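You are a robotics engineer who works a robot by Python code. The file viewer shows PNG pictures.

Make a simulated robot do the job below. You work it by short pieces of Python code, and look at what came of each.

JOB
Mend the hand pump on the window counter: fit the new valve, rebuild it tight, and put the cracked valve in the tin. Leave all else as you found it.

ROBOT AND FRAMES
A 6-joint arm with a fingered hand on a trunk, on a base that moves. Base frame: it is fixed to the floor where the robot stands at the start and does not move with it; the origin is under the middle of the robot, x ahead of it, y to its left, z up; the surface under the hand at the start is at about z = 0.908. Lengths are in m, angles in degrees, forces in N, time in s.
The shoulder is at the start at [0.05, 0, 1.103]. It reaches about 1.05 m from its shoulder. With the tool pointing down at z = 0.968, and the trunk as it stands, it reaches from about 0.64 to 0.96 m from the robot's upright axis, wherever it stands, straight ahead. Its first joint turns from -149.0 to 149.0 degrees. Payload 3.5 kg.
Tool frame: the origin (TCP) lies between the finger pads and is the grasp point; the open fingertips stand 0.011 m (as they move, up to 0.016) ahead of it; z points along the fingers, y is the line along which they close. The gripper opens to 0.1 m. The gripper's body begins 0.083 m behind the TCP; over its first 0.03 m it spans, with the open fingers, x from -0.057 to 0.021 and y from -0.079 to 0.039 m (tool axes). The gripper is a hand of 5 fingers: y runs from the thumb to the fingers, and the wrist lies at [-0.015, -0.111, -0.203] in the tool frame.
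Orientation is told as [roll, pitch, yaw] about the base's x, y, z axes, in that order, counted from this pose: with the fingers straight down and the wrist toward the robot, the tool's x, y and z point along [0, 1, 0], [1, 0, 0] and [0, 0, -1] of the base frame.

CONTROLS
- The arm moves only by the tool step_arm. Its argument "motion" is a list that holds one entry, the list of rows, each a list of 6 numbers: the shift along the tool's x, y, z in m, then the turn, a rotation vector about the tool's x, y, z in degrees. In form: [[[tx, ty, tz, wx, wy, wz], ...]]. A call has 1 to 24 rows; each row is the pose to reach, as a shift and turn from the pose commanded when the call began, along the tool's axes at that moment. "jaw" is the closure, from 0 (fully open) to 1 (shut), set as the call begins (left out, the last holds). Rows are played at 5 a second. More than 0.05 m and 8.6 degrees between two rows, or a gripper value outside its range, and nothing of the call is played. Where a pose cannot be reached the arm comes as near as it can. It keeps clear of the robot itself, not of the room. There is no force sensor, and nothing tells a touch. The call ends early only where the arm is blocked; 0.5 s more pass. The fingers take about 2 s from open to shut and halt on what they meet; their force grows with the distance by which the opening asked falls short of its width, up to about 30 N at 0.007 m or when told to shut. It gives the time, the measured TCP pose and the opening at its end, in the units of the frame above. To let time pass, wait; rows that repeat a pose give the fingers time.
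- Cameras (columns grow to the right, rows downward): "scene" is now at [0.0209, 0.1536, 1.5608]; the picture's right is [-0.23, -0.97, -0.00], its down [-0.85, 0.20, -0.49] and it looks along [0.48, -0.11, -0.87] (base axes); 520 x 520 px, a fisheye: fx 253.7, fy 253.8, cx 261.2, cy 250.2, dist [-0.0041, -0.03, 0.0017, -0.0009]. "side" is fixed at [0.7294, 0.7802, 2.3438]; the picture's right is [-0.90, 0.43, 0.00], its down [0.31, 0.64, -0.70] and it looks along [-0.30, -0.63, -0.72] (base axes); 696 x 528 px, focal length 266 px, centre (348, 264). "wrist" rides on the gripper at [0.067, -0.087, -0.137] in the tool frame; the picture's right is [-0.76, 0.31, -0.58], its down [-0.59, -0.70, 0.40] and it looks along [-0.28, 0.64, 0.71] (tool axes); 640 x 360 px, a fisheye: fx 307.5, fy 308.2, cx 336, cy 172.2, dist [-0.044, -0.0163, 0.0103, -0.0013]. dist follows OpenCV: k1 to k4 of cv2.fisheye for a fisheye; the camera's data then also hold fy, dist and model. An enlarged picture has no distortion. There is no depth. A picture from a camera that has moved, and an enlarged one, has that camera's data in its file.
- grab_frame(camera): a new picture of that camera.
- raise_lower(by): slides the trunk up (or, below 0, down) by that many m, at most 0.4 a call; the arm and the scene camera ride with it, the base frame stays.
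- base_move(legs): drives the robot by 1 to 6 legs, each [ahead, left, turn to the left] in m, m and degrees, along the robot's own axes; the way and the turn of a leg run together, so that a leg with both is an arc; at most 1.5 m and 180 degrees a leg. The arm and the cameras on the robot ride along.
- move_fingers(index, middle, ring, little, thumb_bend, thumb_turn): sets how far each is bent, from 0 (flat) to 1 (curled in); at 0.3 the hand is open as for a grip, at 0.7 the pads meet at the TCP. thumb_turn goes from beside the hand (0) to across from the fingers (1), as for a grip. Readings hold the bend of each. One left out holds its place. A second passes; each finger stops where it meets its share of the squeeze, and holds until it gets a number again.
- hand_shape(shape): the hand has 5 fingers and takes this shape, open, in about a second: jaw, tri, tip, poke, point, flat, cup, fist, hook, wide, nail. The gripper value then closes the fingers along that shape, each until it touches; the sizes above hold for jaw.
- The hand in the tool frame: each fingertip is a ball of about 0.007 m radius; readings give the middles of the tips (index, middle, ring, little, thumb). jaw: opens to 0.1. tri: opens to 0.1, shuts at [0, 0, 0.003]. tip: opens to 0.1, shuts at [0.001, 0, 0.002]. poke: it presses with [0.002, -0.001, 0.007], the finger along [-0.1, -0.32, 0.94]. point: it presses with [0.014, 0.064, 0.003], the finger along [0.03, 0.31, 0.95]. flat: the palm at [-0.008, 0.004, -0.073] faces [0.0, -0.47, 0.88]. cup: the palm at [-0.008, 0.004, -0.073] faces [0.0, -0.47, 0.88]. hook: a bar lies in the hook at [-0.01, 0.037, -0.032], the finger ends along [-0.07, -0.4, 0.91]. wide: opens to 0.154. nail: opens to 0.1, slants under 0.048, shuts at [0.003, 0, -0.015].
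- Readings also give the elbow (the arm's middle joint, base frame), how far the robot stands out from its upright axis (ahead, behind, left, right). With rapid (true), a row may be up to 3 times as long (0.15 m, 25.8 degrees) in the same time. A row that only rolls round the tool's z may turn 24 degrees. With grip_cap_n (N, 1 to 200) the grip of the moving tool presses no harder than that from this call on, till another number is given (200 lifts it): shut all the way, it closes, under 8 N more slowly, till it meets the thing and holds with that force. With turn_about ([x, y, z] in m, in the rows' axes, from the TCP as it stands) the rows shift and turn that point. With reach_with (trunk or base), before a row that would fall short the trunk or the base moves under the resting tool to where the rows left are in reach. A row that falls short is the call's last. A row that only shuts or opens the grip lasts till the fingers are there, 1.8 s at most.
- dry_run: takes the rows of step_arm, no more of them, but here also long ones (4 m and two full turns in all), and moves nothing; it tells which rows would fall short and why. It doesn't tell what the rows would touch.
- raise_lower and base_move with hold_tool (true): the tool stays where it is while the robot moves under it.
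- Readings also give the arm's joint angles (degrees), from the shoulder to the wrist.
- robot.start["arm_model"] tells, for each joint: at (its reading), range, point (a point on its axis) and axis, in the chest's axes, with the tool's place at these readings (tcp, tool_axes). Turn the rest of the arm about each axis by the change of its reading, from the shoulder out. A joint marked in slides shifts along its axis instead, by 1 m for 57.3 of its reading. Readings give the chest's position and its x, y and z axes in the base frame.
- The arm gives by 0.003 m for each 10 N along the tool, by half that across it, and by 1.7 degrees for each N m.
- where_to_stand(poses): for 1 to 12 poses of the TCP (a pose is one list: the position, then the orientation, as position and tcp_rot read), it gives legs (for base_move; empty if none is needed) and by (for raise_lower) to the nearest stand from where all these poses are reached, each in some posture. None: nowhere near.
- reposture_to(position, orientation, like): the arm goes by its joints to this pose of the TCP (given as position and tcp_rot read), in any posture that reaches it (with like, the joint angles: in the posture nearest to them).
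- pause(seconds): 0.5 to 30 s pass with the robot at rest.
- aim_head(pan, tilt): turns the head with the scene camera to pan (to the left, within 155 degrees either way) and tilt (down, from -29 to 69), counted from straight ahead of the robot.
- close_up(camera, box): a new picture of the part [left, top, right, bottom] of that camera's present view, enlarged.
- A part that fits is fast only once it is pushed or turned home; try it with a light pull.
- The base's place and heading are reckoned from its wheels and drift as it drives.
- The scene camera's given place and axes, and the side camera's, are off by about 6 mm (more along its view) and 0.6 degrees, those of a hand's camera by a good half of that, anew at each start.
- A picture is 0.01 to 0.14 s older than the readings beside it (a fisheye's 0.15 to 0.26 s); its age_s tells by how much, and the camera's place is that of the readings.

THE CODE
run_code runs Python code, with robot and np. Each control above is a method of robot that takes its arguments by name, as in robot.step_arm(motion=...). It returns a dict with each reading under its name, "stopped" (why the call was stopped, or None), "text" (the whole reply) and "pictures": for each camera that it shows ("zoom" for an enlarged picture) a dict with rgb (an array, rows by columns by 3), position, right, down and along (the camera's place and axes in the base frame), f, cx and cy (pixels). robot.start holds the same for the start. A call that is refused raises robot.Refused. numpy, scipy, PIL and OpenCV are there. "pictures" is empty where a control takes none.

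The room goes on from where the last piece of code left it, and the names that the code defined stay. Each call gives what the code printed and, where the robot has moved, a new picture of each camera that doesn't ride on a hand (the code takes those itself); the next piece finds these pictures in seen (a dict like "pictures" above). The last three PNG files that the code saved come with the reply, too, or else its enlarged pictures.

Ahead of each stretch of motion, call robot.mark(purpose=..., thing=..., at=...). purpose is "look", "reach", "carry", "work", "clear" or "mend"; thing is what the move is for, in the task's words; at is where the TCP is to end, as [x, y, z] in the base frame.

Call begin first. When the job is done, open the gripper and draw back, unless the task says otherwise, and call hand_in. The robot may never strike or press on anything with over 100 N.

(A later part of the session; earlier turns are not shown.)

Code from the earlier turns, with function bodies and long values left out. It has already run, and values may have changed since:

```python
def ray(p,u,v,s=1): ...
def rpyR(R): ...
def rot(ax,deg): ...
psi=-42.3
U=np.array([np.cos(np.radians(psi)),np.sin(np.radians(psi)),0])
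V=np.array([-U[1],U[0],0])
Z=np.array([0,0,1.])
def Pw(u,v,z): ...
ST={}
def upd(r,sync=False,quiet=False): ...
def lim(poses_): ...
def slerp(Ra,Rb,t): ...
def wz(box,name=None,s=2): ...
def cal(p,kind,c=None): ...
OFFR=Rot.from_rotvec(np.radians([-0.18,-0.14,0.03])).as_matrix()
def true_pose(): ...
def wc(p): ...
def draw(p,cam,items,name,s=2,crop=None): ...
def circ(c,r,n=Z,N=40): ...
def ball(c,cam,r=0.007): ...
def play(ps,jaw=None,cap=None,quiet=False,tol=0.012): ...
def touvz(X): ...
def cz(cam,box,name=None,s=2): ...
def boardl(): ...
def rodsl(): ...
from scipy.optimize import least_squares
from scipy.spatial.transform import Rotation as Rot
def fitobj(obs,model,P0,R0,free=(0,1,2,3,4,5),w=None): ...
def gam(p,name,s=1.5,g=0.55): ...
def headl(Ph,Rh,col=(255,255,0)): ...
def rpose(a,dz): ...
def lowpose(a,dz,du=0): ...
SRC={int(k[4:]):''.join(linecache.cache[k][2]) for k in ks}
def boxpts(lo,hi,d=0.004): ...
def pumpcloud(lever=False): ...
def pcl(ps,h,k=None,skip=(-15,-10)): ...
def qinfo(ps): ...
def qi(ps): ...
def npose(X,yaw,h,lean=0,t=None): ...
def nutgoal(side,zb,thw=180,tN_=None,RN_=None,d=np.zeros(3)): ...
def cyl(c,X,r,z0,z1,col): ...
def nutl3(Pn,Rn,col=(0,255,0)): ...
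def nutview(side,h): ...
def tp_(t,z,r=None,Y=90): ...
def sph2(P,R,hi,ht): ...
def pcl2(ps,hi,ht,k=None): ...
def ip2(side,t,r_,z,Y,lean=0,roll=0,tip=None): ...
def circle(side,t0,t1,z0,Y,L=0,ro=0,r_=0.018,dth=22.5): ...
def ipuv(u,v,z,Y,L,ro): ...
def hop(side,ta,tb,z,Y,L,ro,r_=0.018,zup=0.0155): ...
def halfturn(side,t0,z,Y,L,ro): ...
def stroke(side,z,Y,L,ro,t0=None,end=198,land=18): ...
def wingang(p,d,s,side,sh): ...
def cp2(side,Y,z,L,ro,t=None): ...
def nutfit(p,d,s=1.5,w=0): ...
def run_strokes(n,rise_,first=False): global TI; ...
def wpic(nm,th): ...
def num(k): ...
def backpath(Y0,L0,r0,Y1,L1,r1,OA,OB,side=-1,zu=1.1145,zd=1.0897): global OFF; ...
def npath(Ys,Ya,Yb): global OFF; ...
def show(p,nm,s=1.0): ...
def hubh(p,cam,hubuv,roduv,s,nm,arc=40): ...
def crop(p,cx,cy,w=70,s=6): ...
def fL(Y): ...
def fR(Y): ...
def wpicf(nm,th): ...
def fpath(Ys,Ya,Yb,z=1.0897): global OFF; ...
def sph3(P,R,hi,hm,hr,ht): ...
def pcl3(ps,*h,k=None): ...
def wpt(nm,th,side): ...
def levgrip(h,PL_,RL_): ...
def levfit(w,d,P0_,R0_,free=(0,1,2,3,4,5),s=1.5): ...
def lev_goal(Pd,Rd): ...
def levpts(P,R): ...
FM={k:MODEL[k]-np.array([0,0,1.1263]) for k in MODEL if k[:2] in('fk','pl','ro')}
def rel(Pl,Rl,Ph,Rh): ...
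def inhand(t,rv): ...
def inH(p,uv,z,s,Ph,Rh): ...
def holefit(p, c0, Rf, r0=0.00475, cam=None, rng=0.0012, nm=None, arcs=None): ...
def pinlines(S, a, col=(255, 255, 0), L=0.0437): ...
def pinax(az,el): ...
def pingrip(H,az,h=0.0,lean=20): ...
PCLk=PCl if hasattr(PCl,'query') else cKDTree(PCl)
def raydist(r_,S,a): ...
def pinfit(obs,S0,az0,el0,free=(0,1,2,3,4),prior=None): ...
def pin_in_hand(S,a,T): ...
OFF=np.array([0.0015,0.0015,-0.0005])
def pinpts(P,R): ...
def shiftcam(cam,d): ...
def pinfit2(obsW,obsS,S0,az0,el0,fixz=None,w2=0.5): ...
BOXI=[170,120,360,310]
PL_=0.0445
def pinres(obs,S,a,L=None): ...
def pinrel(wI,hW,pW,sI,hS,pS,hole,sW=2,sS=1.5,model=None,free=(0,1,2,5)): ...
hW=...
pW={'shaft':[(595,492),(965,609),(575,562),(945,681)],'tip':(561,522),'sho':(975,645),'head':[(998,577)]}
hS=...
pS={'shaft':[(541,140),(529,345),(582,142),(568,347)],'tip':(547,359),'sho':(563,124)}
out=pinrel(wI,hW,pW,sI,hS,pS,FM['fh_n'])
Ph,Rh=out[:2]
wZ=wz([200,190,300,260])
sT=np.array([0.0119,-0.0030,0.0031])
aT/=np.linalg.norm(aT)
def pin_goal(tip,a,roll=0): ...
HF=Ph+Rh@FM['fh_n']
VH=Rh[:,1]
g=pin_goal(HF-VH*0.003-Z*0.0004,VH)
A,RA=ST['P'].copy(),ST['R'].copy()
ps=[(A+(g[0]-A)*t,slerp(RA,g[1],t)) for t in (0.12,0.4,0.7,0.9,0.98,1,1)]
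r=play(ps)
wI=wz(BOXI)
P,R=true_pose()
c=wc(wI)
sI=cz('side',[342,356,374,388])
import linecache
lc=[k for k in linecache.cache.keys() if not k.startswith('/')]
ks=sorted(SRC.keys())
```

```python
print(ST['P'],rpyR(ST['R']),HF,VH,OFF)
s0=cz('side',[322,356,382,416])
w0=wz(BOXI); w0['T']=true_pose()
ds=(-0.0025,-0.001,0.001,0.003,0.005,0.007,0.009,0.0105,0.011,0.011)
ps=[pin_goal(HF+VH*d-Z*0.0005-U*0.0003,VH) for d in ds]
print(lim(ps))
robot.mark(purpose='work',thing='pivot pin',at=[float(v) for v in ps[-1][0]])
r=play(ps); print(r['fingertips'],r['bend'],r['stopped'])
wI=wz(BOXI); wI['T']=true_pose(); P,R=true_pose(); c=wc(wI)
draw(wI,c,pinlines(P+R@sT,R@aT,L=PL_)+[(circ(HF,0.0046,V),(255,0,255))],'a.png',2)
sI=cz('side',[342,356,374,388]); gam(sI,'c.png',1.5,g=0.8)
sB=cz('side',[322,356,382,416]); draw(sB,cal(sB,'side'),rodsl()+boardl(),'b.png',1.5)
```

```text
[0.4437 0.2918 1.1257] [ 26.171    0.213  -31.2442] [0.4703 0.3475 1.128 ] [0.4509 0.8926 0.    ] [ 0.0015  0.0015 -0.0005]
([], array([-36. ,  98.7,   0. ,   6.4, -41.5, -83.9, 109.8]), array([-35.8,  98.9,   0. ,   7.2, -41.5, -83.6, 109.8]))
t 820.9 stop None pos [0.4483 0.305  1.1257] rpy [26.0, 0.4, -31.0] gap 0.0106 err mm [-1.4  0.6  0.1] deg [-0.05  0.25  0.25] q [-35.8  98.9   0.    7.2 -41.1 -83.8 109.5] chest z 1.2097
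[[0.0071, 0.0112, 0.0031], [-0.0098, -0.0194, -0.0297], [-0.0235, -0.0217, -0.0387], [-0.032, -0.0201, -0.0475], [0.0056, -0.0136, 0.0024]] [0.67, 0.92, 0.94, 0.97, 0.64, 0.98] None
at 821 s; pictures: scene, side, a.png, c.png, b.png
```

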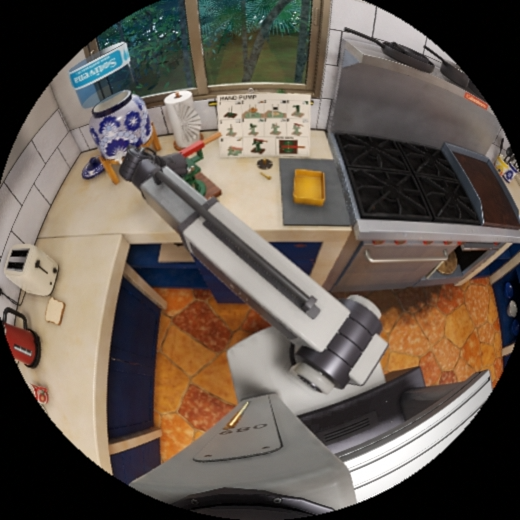

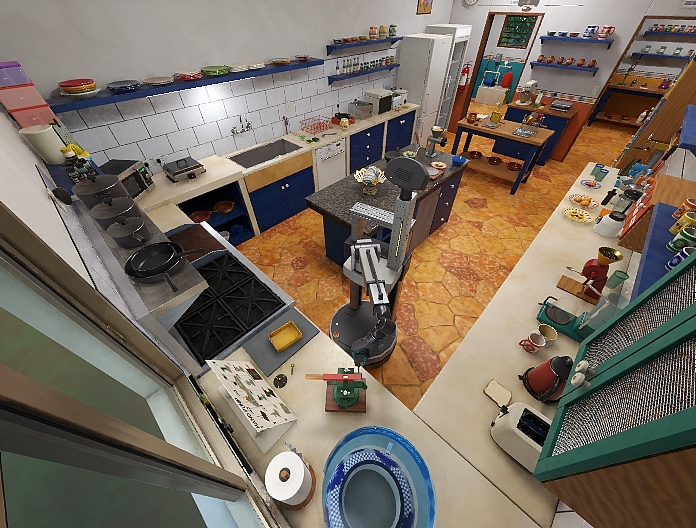

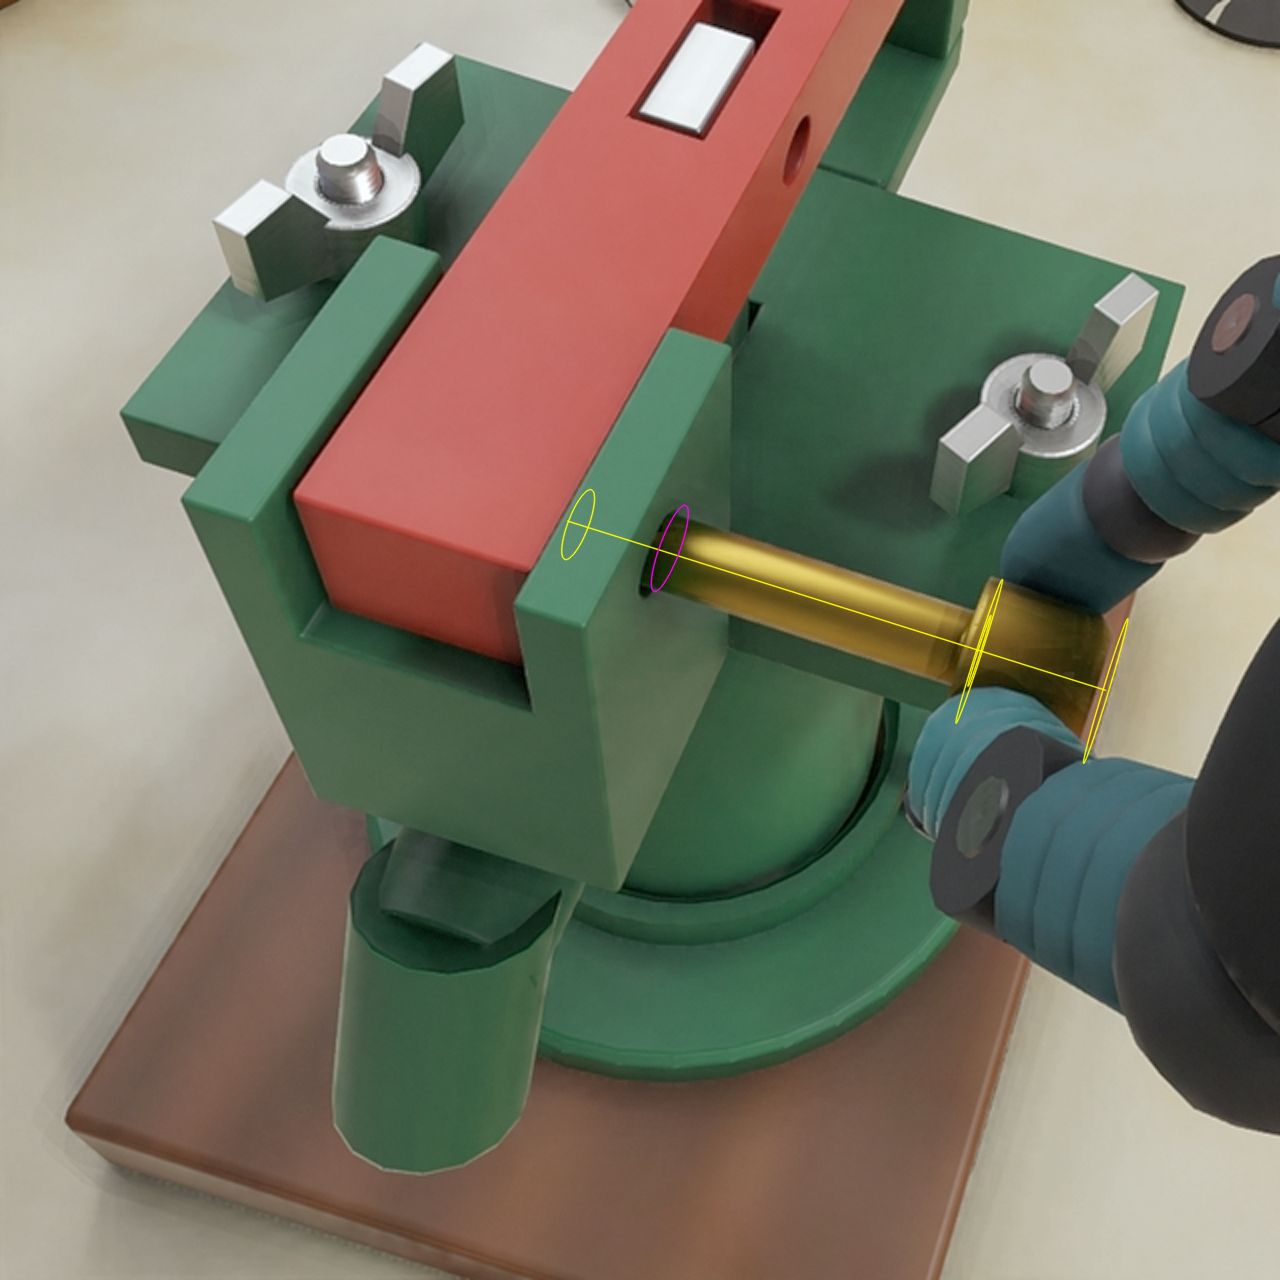

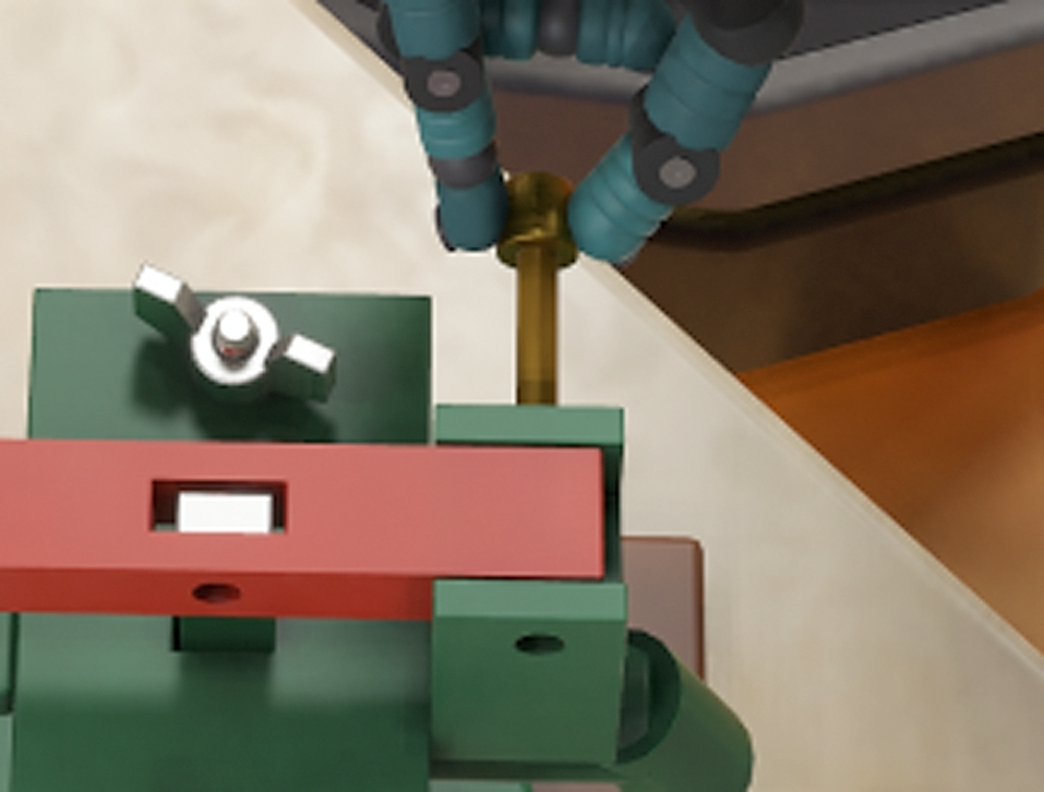

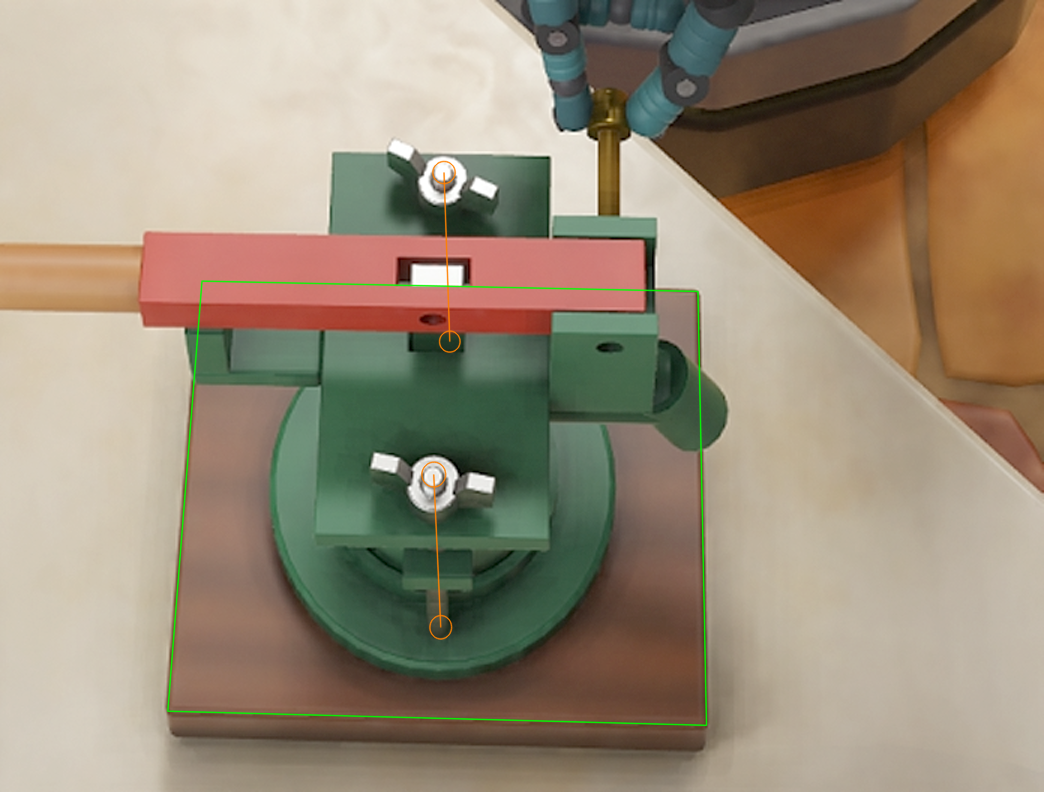

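```python
def shift2(a,b,box):
    import cv2
    x0,y0,x1,y1=box
    A_=cv2.cvtColor(a['rgb'],cv2.COLOR_RGB2GRAY).astype(np.float32)[y0:y1,x0:x1]; B_=cv2.cvtColor(b['rgb'],cv2.COLOR_RGB2GRAY).astype(np.float32)[y0:y1,x0:x1]
    return np.round(cv2.phaseCorrelate(A_,B_,cv2.createHanningWindow(A_.shape[::-1],cv2.CV_32F))[0],2)
print(sB['rgb'].shape,'plate',shift2(s0,sB,(200,270,380,400)),'board',shift2(s0,sB,(90,400,250,520)),'lever',shift2(s0,sB,(60,130,340,240)))
ds=(0.012,0.015,0.019,0.023,0.026,0.028,0.029,0.029)
ps=[pin_goal(HF+VH*d-Z*0.0005+U*0.0001,VH) for d in ds]
robot.mark(purpose='work',thing='pivot pin',at=[float(v) for v in ps[-1][0]])
r=play(ps); print(r['fingertips'],r['bend'],r['stopped'])
wI=wz(BOXI); wI['T']=true_pose(); P,R=true_pose(); c=wc(wI)
draw(wI,c,pinlines(P+R@sT,R@aT,L=PL_)+[(circ(HF,0.0046,V),(255,0,255))],'a.png',1.5)
sI=cz('side',[342,356,374,388]); gam(sI,'c.png',1.5,g=0.8)
sB=cz('side',[322,356,382,416])
print('plate',shift2(s0,sB,(200,270,380,400)),'board',shift2(s0,sB,(90,400,250,520)),'lever',shift2(s0,sB,(60,130,340,240)))
```

```text
(528, 696, 3) plate [0.02 0.55] board [-0.02  0.03] lever [-0.07  0.64]
t 823.0 stop None pos [0.4577 0.3201 1.1251] rpy [26.0, 0.4, -31.0] gap 0.0106 err mm [-0.5 -0.2 -0.5] deg [-0.05  0.25  0.25] q [-35.5  98.5   0.    8.2 -41.1 -83.3 109.5] chest z 1.2097
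[[0.0071, 0.0112, 0.0031], [-0.0098, -0.0194, -0.0297], [-0.0235, -0.0217, -0.0387], [-0.032, -0.0201, -0.0475], [0.0056, -0.0136, 0.0024]] [0.67, 0.92, 0.94, 0.97, 0.64, 0.98] None
plate [0.01 0.58] board [-0.04  0.01] lever [-0.14  0.49]
at 823 s; pictures: scene, side, a.png, c.png
```

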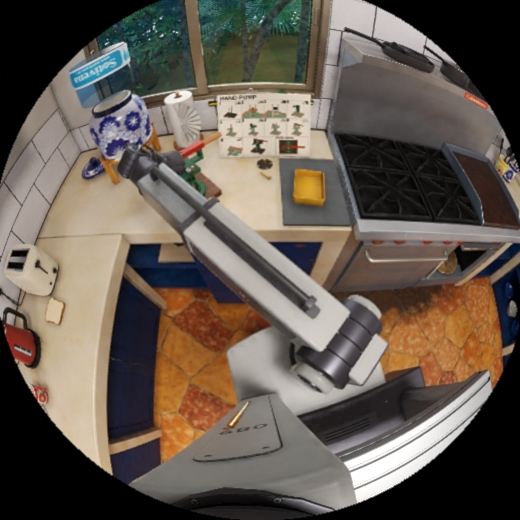

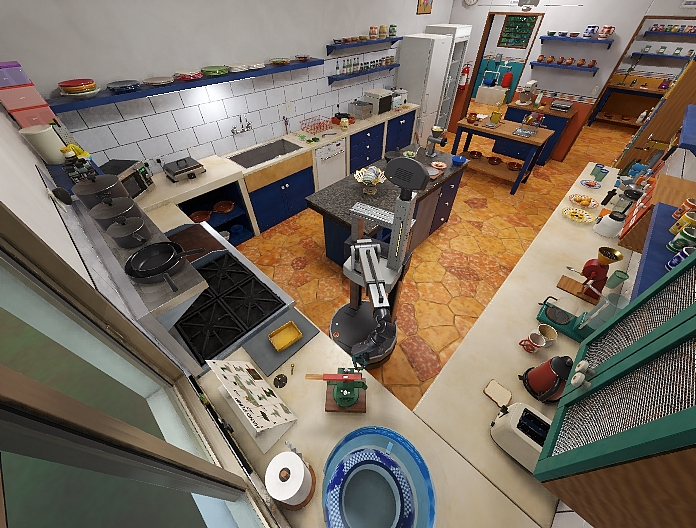

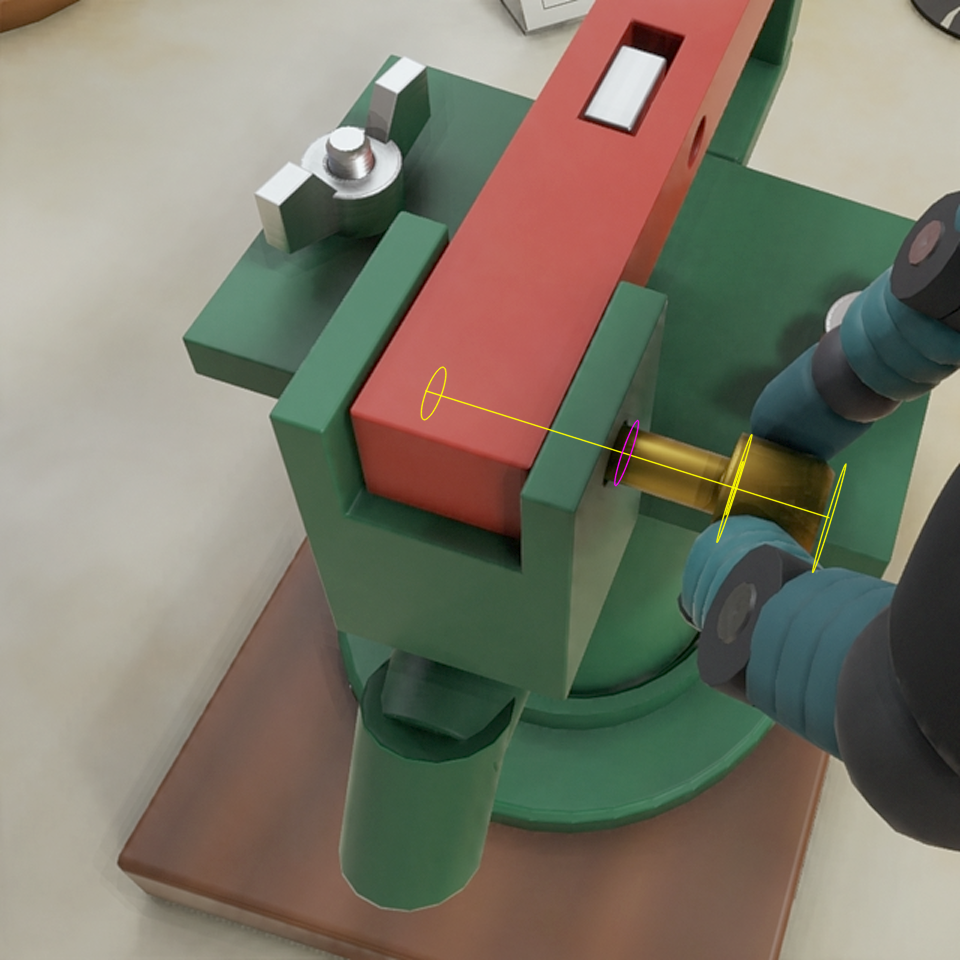

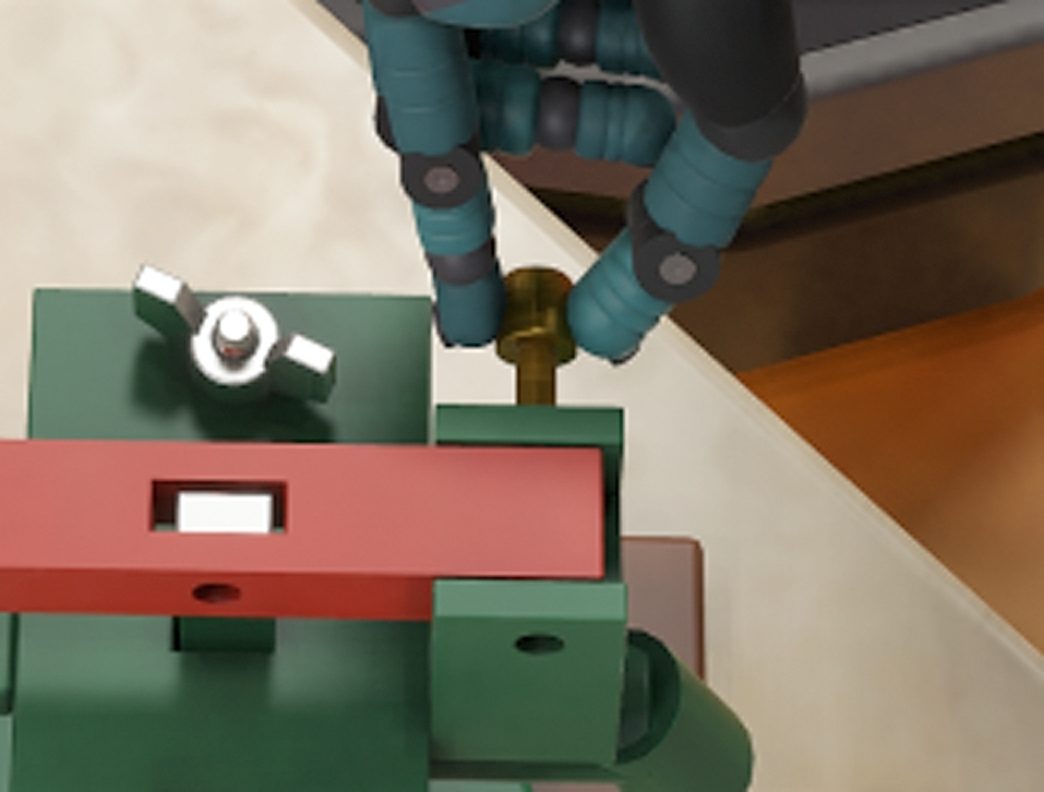

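```python
ds=(0.030,0.032,0.034,0.036,0.038,0.0395,0.040,0.040)
ps=[pin_goal(HF+VH*d-Z*0.0003+U*0.0001,VH) for d in ds]
robot.mark(purpose='work',thing='pivot pin',at=[float(v) for v in ps[-1][0]])
r=play(ps); print(r['fingertips'],r['bend'],r['stopped'])
wI=wz(BOXI); wI['T']=true_pose(); P,R=true_pose(); c=wc(wI)
draw(wI,c,pinlines(P+R@sT,R@aT,L=PL_)+[(circ(HF,0.0046,V),(255,0,255))],'a.png',1.5)
sI=cz('side',[342,356,374,388]); gam(sI,'c.png',1.5,g=0.8)
sB=cz('side',[322,356,382,416])
print('plate',shift2(s0,sB,(200,270,380,400)),'board',shift2(s0,sB,(90,400,250,520)),'lever',shift2(s0,sB,(60,130,340,240)))
```

```text
t 824.7 stop None pos [0.4635 0.3307 1.1262] rpy [26.0, 0.4, -31.0] gap 0.0106 err mm [0.4 0.6 0.4] deg [-0.05  0.25  0.25] q [-35.4  98.5   0.    8.8 -41.1 -83.2 109.4] chest z 1.2097
[[0.0071, 0.0112, 0.0031], [-0.0098, -0.0194, -0.0297], [-0.0235, -0.0217, -0.0387], [-0.032, -0.0201, -0.0475], [0.0056, -0.0136, 0.0024]] [0.67, 0.92, 0.94, 0.97, 0.64, 0.98] None
plate [0.03 0.61] board [ 0.01 -0.04] lever [-0.22  0.35]
at 825 s; pictures: scene, side, a.png, c.png
```

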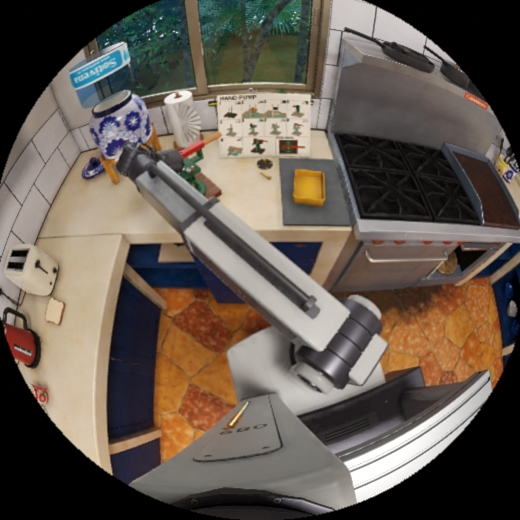

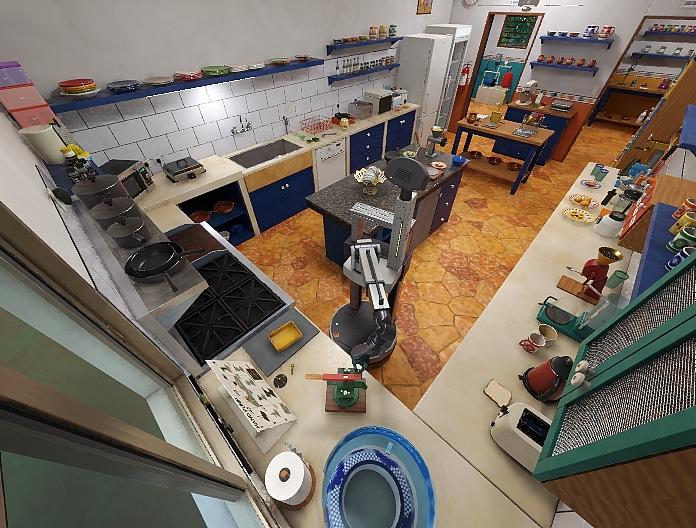

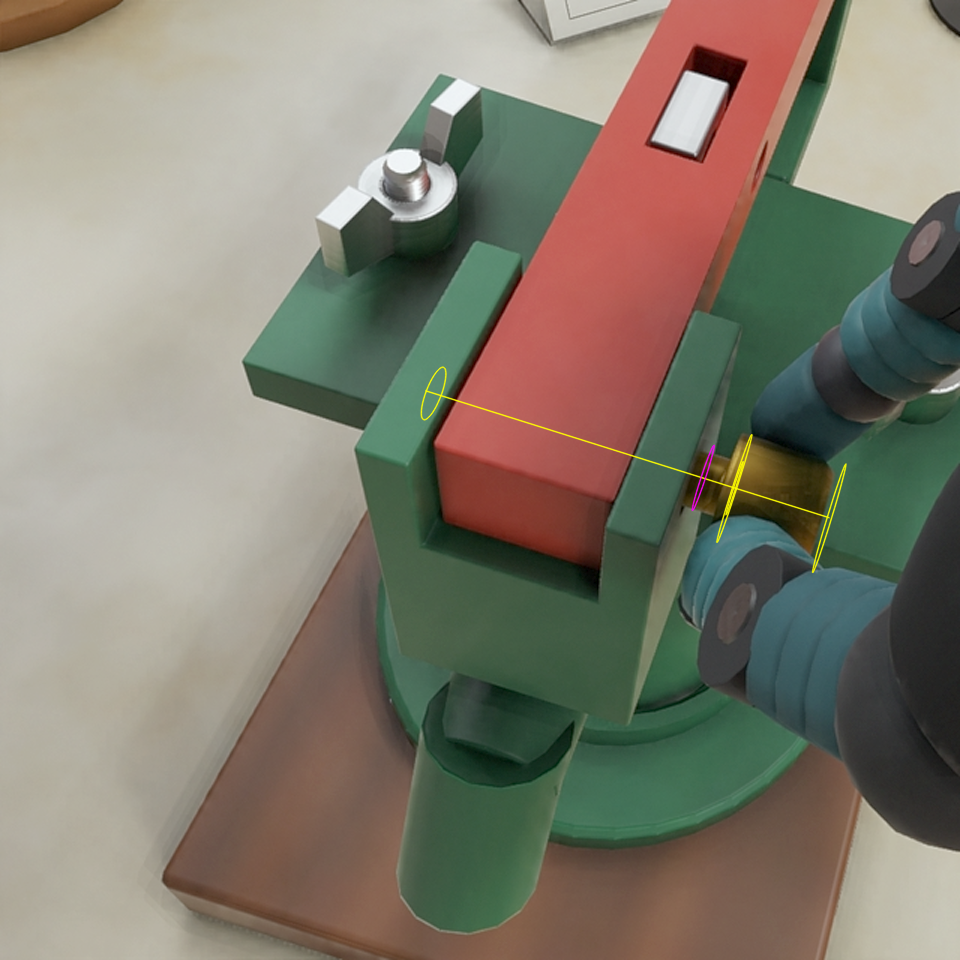

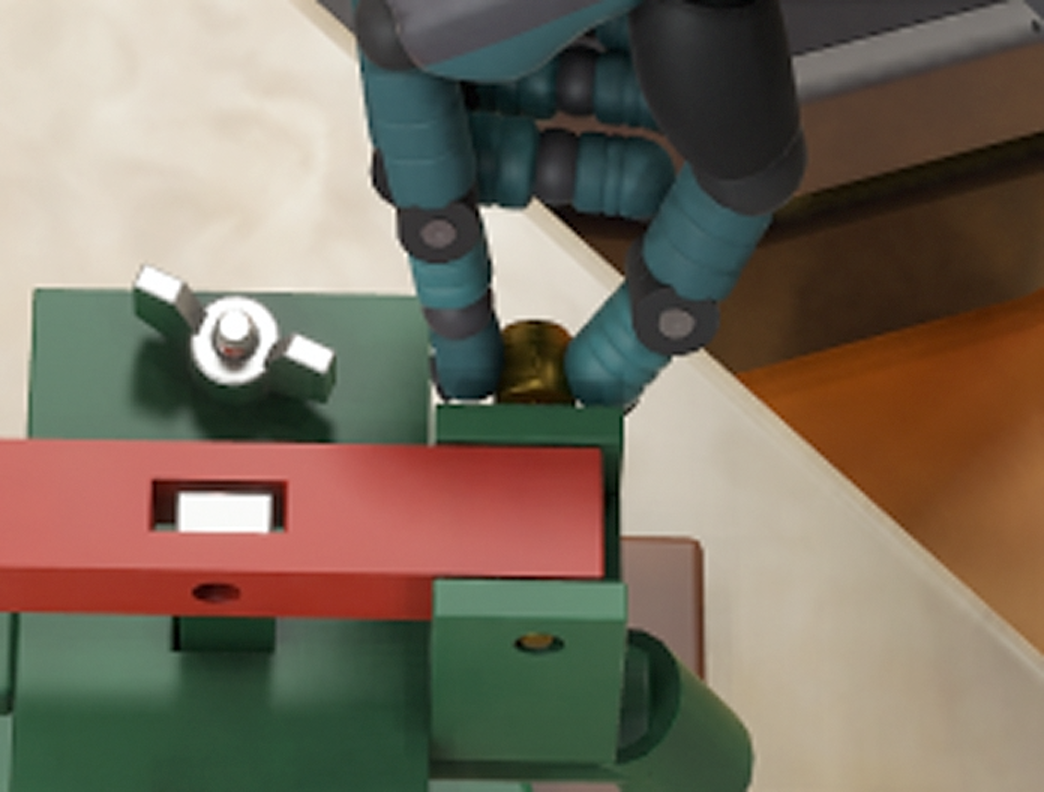

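```python
robot.mark(purpose='work',thing='pivot pin',at=[float(v) for v in ST['P']])
r=upd(robot.move_fingers(index=0.61,thumb_bend=0.61,thumb_turn=0.955)); print(r['fingertips'],r['bend'])
wI=wz(BOXI); wI['T']=true_pose(); P,R=true_pose(); c=wc(wI)
draw(wI,c,pinlines(P+R@sT,R@aT,L=PL_)+[(circ(HF,0.0046,V),(255,0,255))]+[(ball(P+R@t,c),(255,0,255)) for t in wI['tips'][[0,4]]],'a.png',1.5)
sI=cz('side',[342,356,374,388]); gam(sI,'c.png',1.5,g=0.8)
```

```text
t 825.8 stop None pos [0.4627 0.3303 1.1259] rpy [26.0, 0.4, -31.0] gap 0.0247 err mm [-0.4  0.2  0.1] deg [-0.05  0.25  0.25] q [-35.4  98.4   0.    8.9 -41.1 -83.2 109.5] chest z 1.2097
[[0.0065, 0.0182, 0.0039], [-0.0098, -0.0194, -0.0297], [-0.0235, -0.0217, -0.0387], [-0.032, -0.0201, -0.0475], [0.0066, -0.0213, 0.0018]] [0.6, 0.92, 0.94, 0.97, 0.59, 0.97]
at 826 s; pictures: scene, side, a.png, c.png
```

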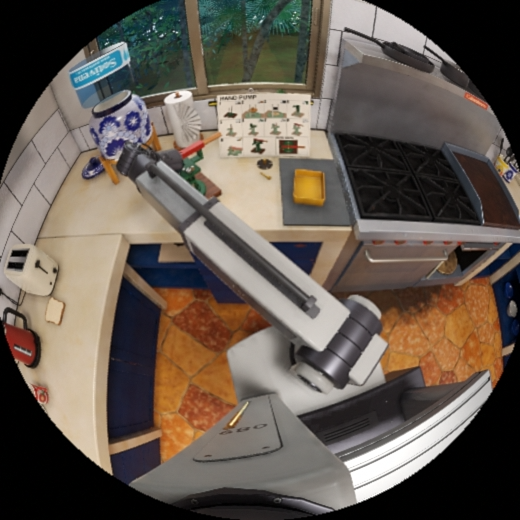

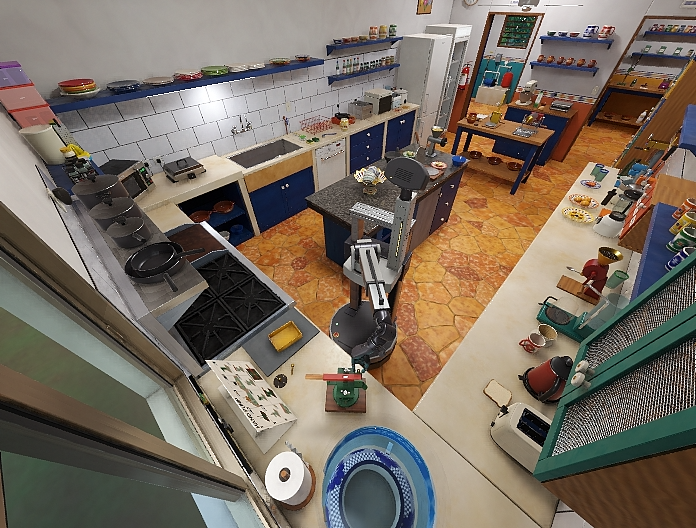

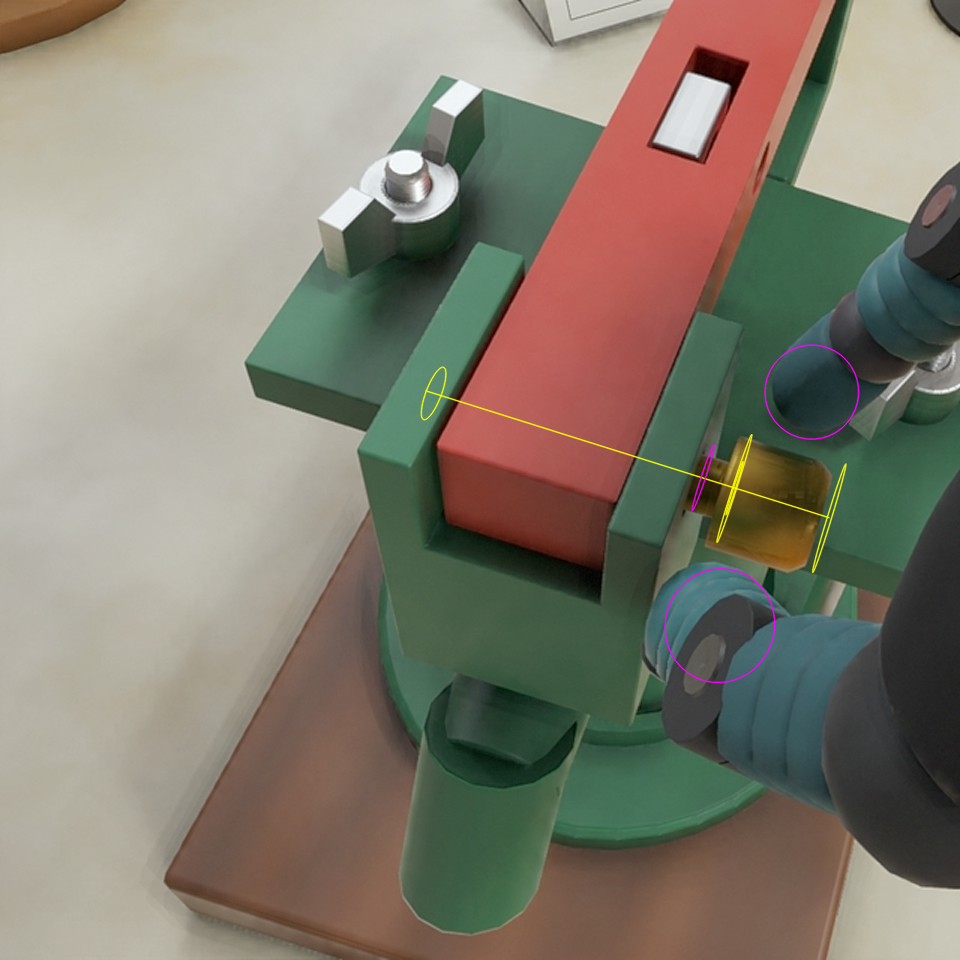

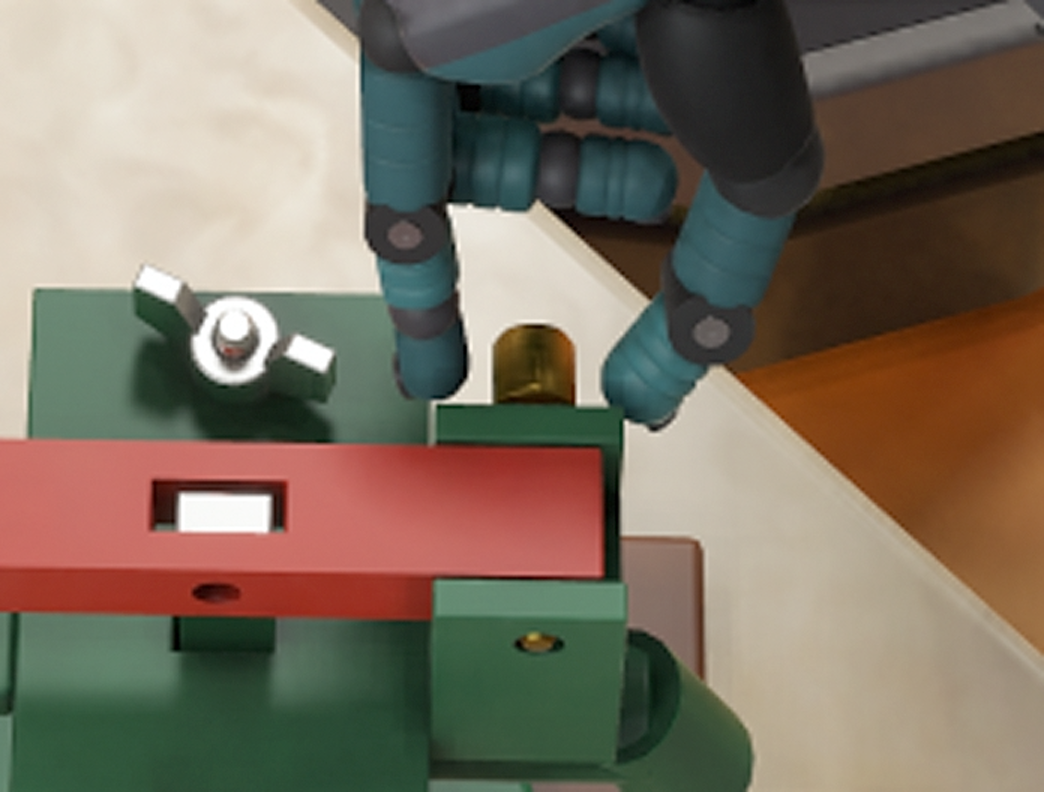

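```python
P,R=true_pose(); ti=np.array(r['fingertips'][0]); B=P+R@ti
print('ball rel HF (u,v,z)',np.round([(B-HF)@U*1000,(B-HF)@V*1000,(B-HF)[2]*1000],1))
A,RA=ST['P'].copy(),ST['R'].copy()
du=-(B-HF)@U+0.0003; v0=(B-HF)@V; dz=-(B-HF)[2]-0.0003
def bp(fu,v): return (A+U*du*fu+V*(v-v0)+Z*dz*fu,RA)
ps=[bp(0,v0-0.003),bp(0,v0-0.011),bp(0.08,-0.027),bp(0.45,-0.0305),bp(0.85,-0.0305),bp(1,-0.028),bp(1,-0.025),bp(1,-0.023),bp(1,-0.0215),bp(1,-0.0205),bp(1,-0.0203),bp(1,-0.0203)]
print(lim(ps),pcl2(ps,0.018,0.021,k=PCLk))
robot.mark(purpose='work',thing='pivot pin',at=[float(v) for v in ps[-1][0]])
r=play(ps); print(r['fingertips'],r['bend'],r['stopped'])
wI=wz(BOXI); wI['T']=true_pose(); P,R=true_pose(); c=wc(wI); B=P+R@np.array(r['fingertips'][0])
print('ball rel HF (u,v,z)',np.round([(B-HF)@U*1000,(B-HF)@V*1000,(B-HF)[2]*1000],1))
draw(wI,c,[(circ(HF,0.0046,V),(255,0,255))]+[(ball(P+R@t,c),(255,0,255)) for t in wI['tips'][[0]]],'a.png',1.5)
sI=cz('side',[342,356,374,388]); gam(sI,'c.png',1.5,g=0.8)
sB=cz('side',[322,356,382,416])
print('plate',shift2(s0,sB,(200,270,380,400)),'board',shift2(s0,sB,(90,400,250,520)),'lever',shift2(s0,sB,(60,130,340,240)))
```

```text
ball rel HF (u,v,z) [ 20.9 -10.6  -3.4]
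([], array([-37.5,  98.4,   0. ,   7.7, -41.8, -84.9, 109.8]), array([-35.5,  98.8,   0. ,   8.6, -41.4, -83.2, 111.1])) (7, 0, 5)
t 828.2 stop None pos [0.4391 0.3301 1.1288] rpy [26.0, 0.4, -31.0] gap 0.0242 err mm [-1.3 -0.7 -0.1] deg [-0.05  0.25  0.25] q [-37.5  98.8   0.    8.5 -41.5 -84.8 110.8] chest z 1.2097
[[0.0065, 0.0182, 0.0039], [-0.0098, -0.0194, -0.0297], [-0.0235, -0.0217, -0.0387], [-0.032, -0.0201, -0.0475], [0.0064, -0.0206, 0.0033]] [0.6, 0.92, 0.94, 0.97, 0.6, 0.98] None
ball rel HF (u,v,z) [  0.3 -20.3  -0.3]
plate [-0.03  0.54] board [-0.04  0.03] lever [-0.21  0.45]
at 828 s; pictures: scene, side, a.png, c.png
```

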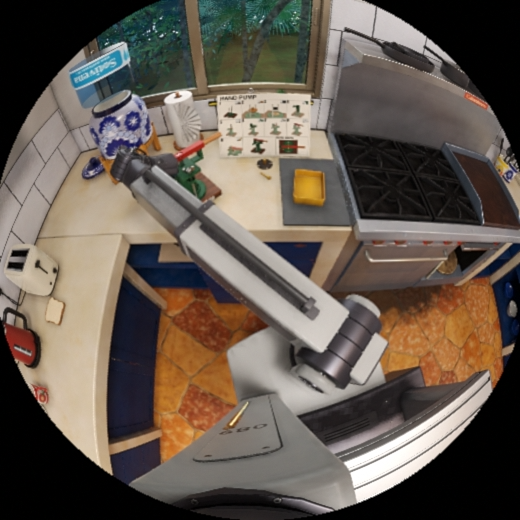

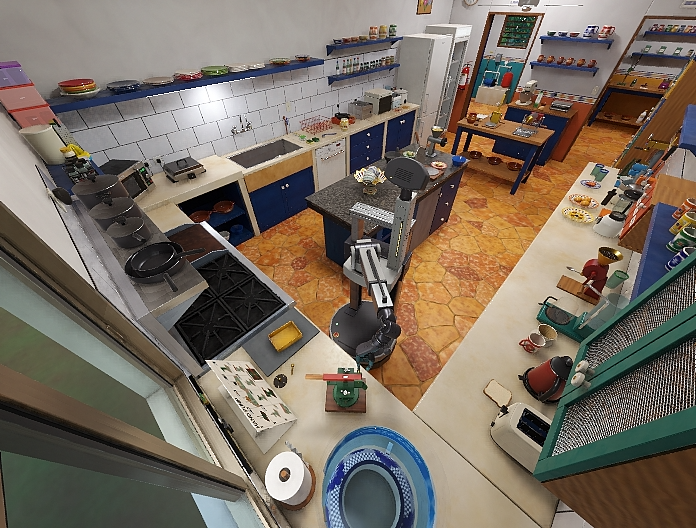

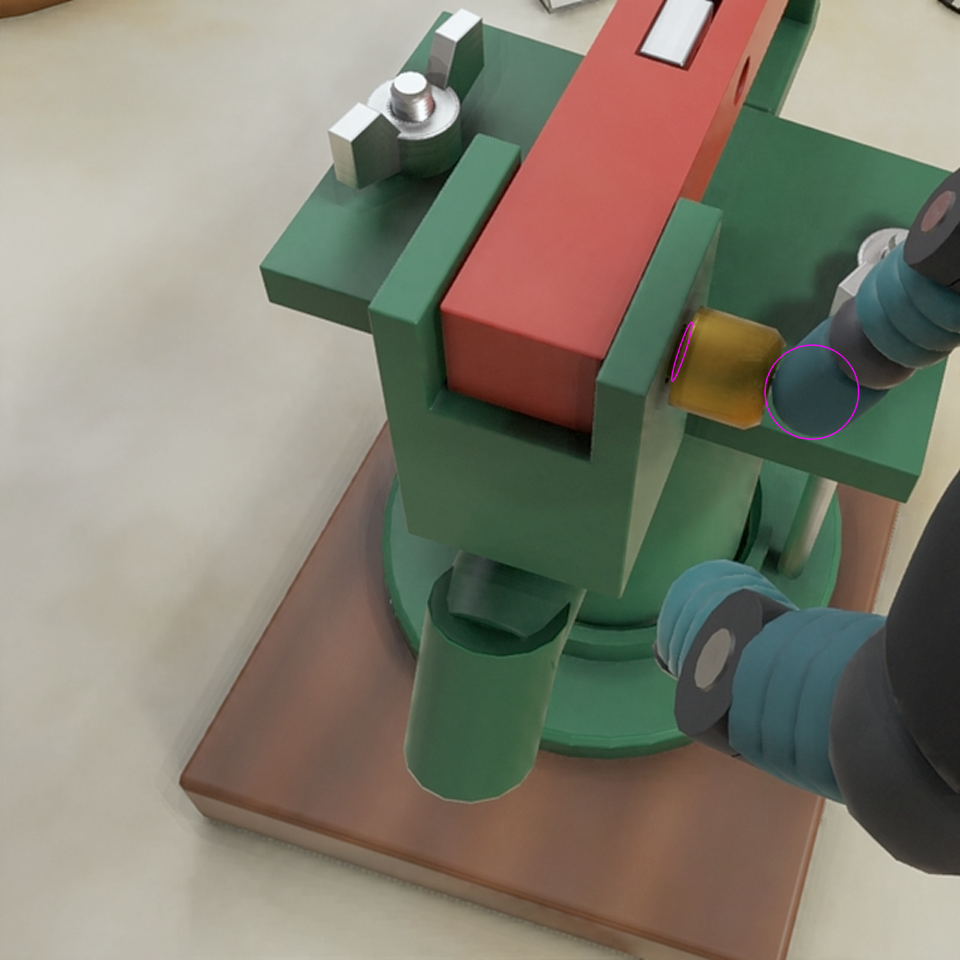

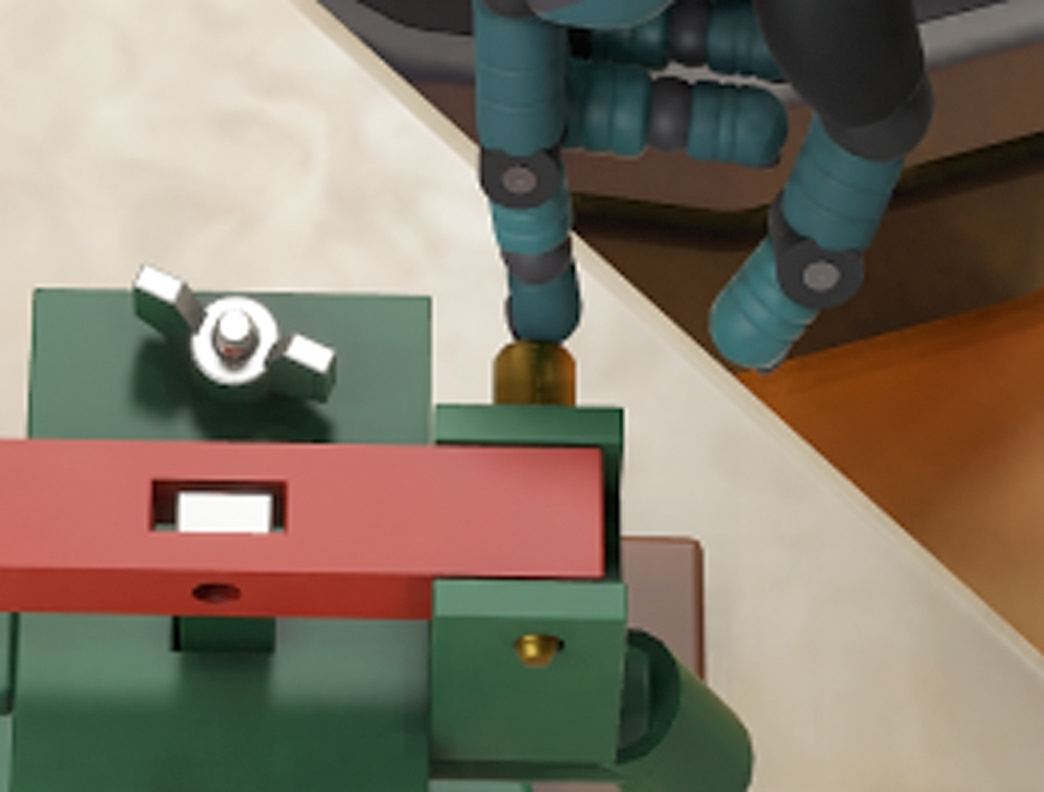

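```python
wA=wz([270,160,350,220]); gam(wA,'a.png',1.5,g=0.7)
ps=[bp(1,-0.0195),bp(1,-0.0188),bp(1,-0.0185),bp(1,-0.0185)]
r=play(ps); print(r['fingertips'],r['bend'],r['stopped'])
wB=wz([270,160,350,220]); gam(wB,'b.png',1.5,g=0.7)
P,R=true_pose(); B=P+R@np.array(r['fingertips'][0])
print('ball rel HF (u,v,z)',np.round([(B-HF)@U*1000,(B-HF)@V*1000,(B-HF)[2]*1000],1))
sI=cz('side',[342,356,374,388]); gam(sI,'c.png',1.5,g=0.8)
sB=cz('side',[322,356,382,416])
print('plate',shift2(s0,sB,(200,270,380,400)),'board',shift2(s0,sB,(90,400,250,520)),'lever',shift2(s0,sB,(60,130,340,240)))
```

```text
t 829.1 stop None pos [0.4405 0.3326 1.1285] rpy [26.0, 0.4, -31.0] gap 0.0242 err mm [-0.7  0.2 -0.4] deg [-0.05  0.25  0.25] q [-37.4  98.7   0.    8.6 -41.5 -84.7 110.8] chest z 1.2097
[[0.0065, 0.0182, 0.0039], [-0.0098, -0.0194, -0.0297], [-0.0235, -0.0217, -0.0387], [-0.032, -0.0201, -0.0475], [0.0064, -0.0206, 0.0033]] [0.6, 0.92, 0.94, 0.97, 0.6, 0.98] None
ball rel HF (u,v,z) [  0.3 -18.5  -0.3]
plate [0.   0.59] board [-0.02 -0.  ] lever [-0.24  0.32]
at 829 s; pictures: scene, side, a.png, b.png, c.png
```

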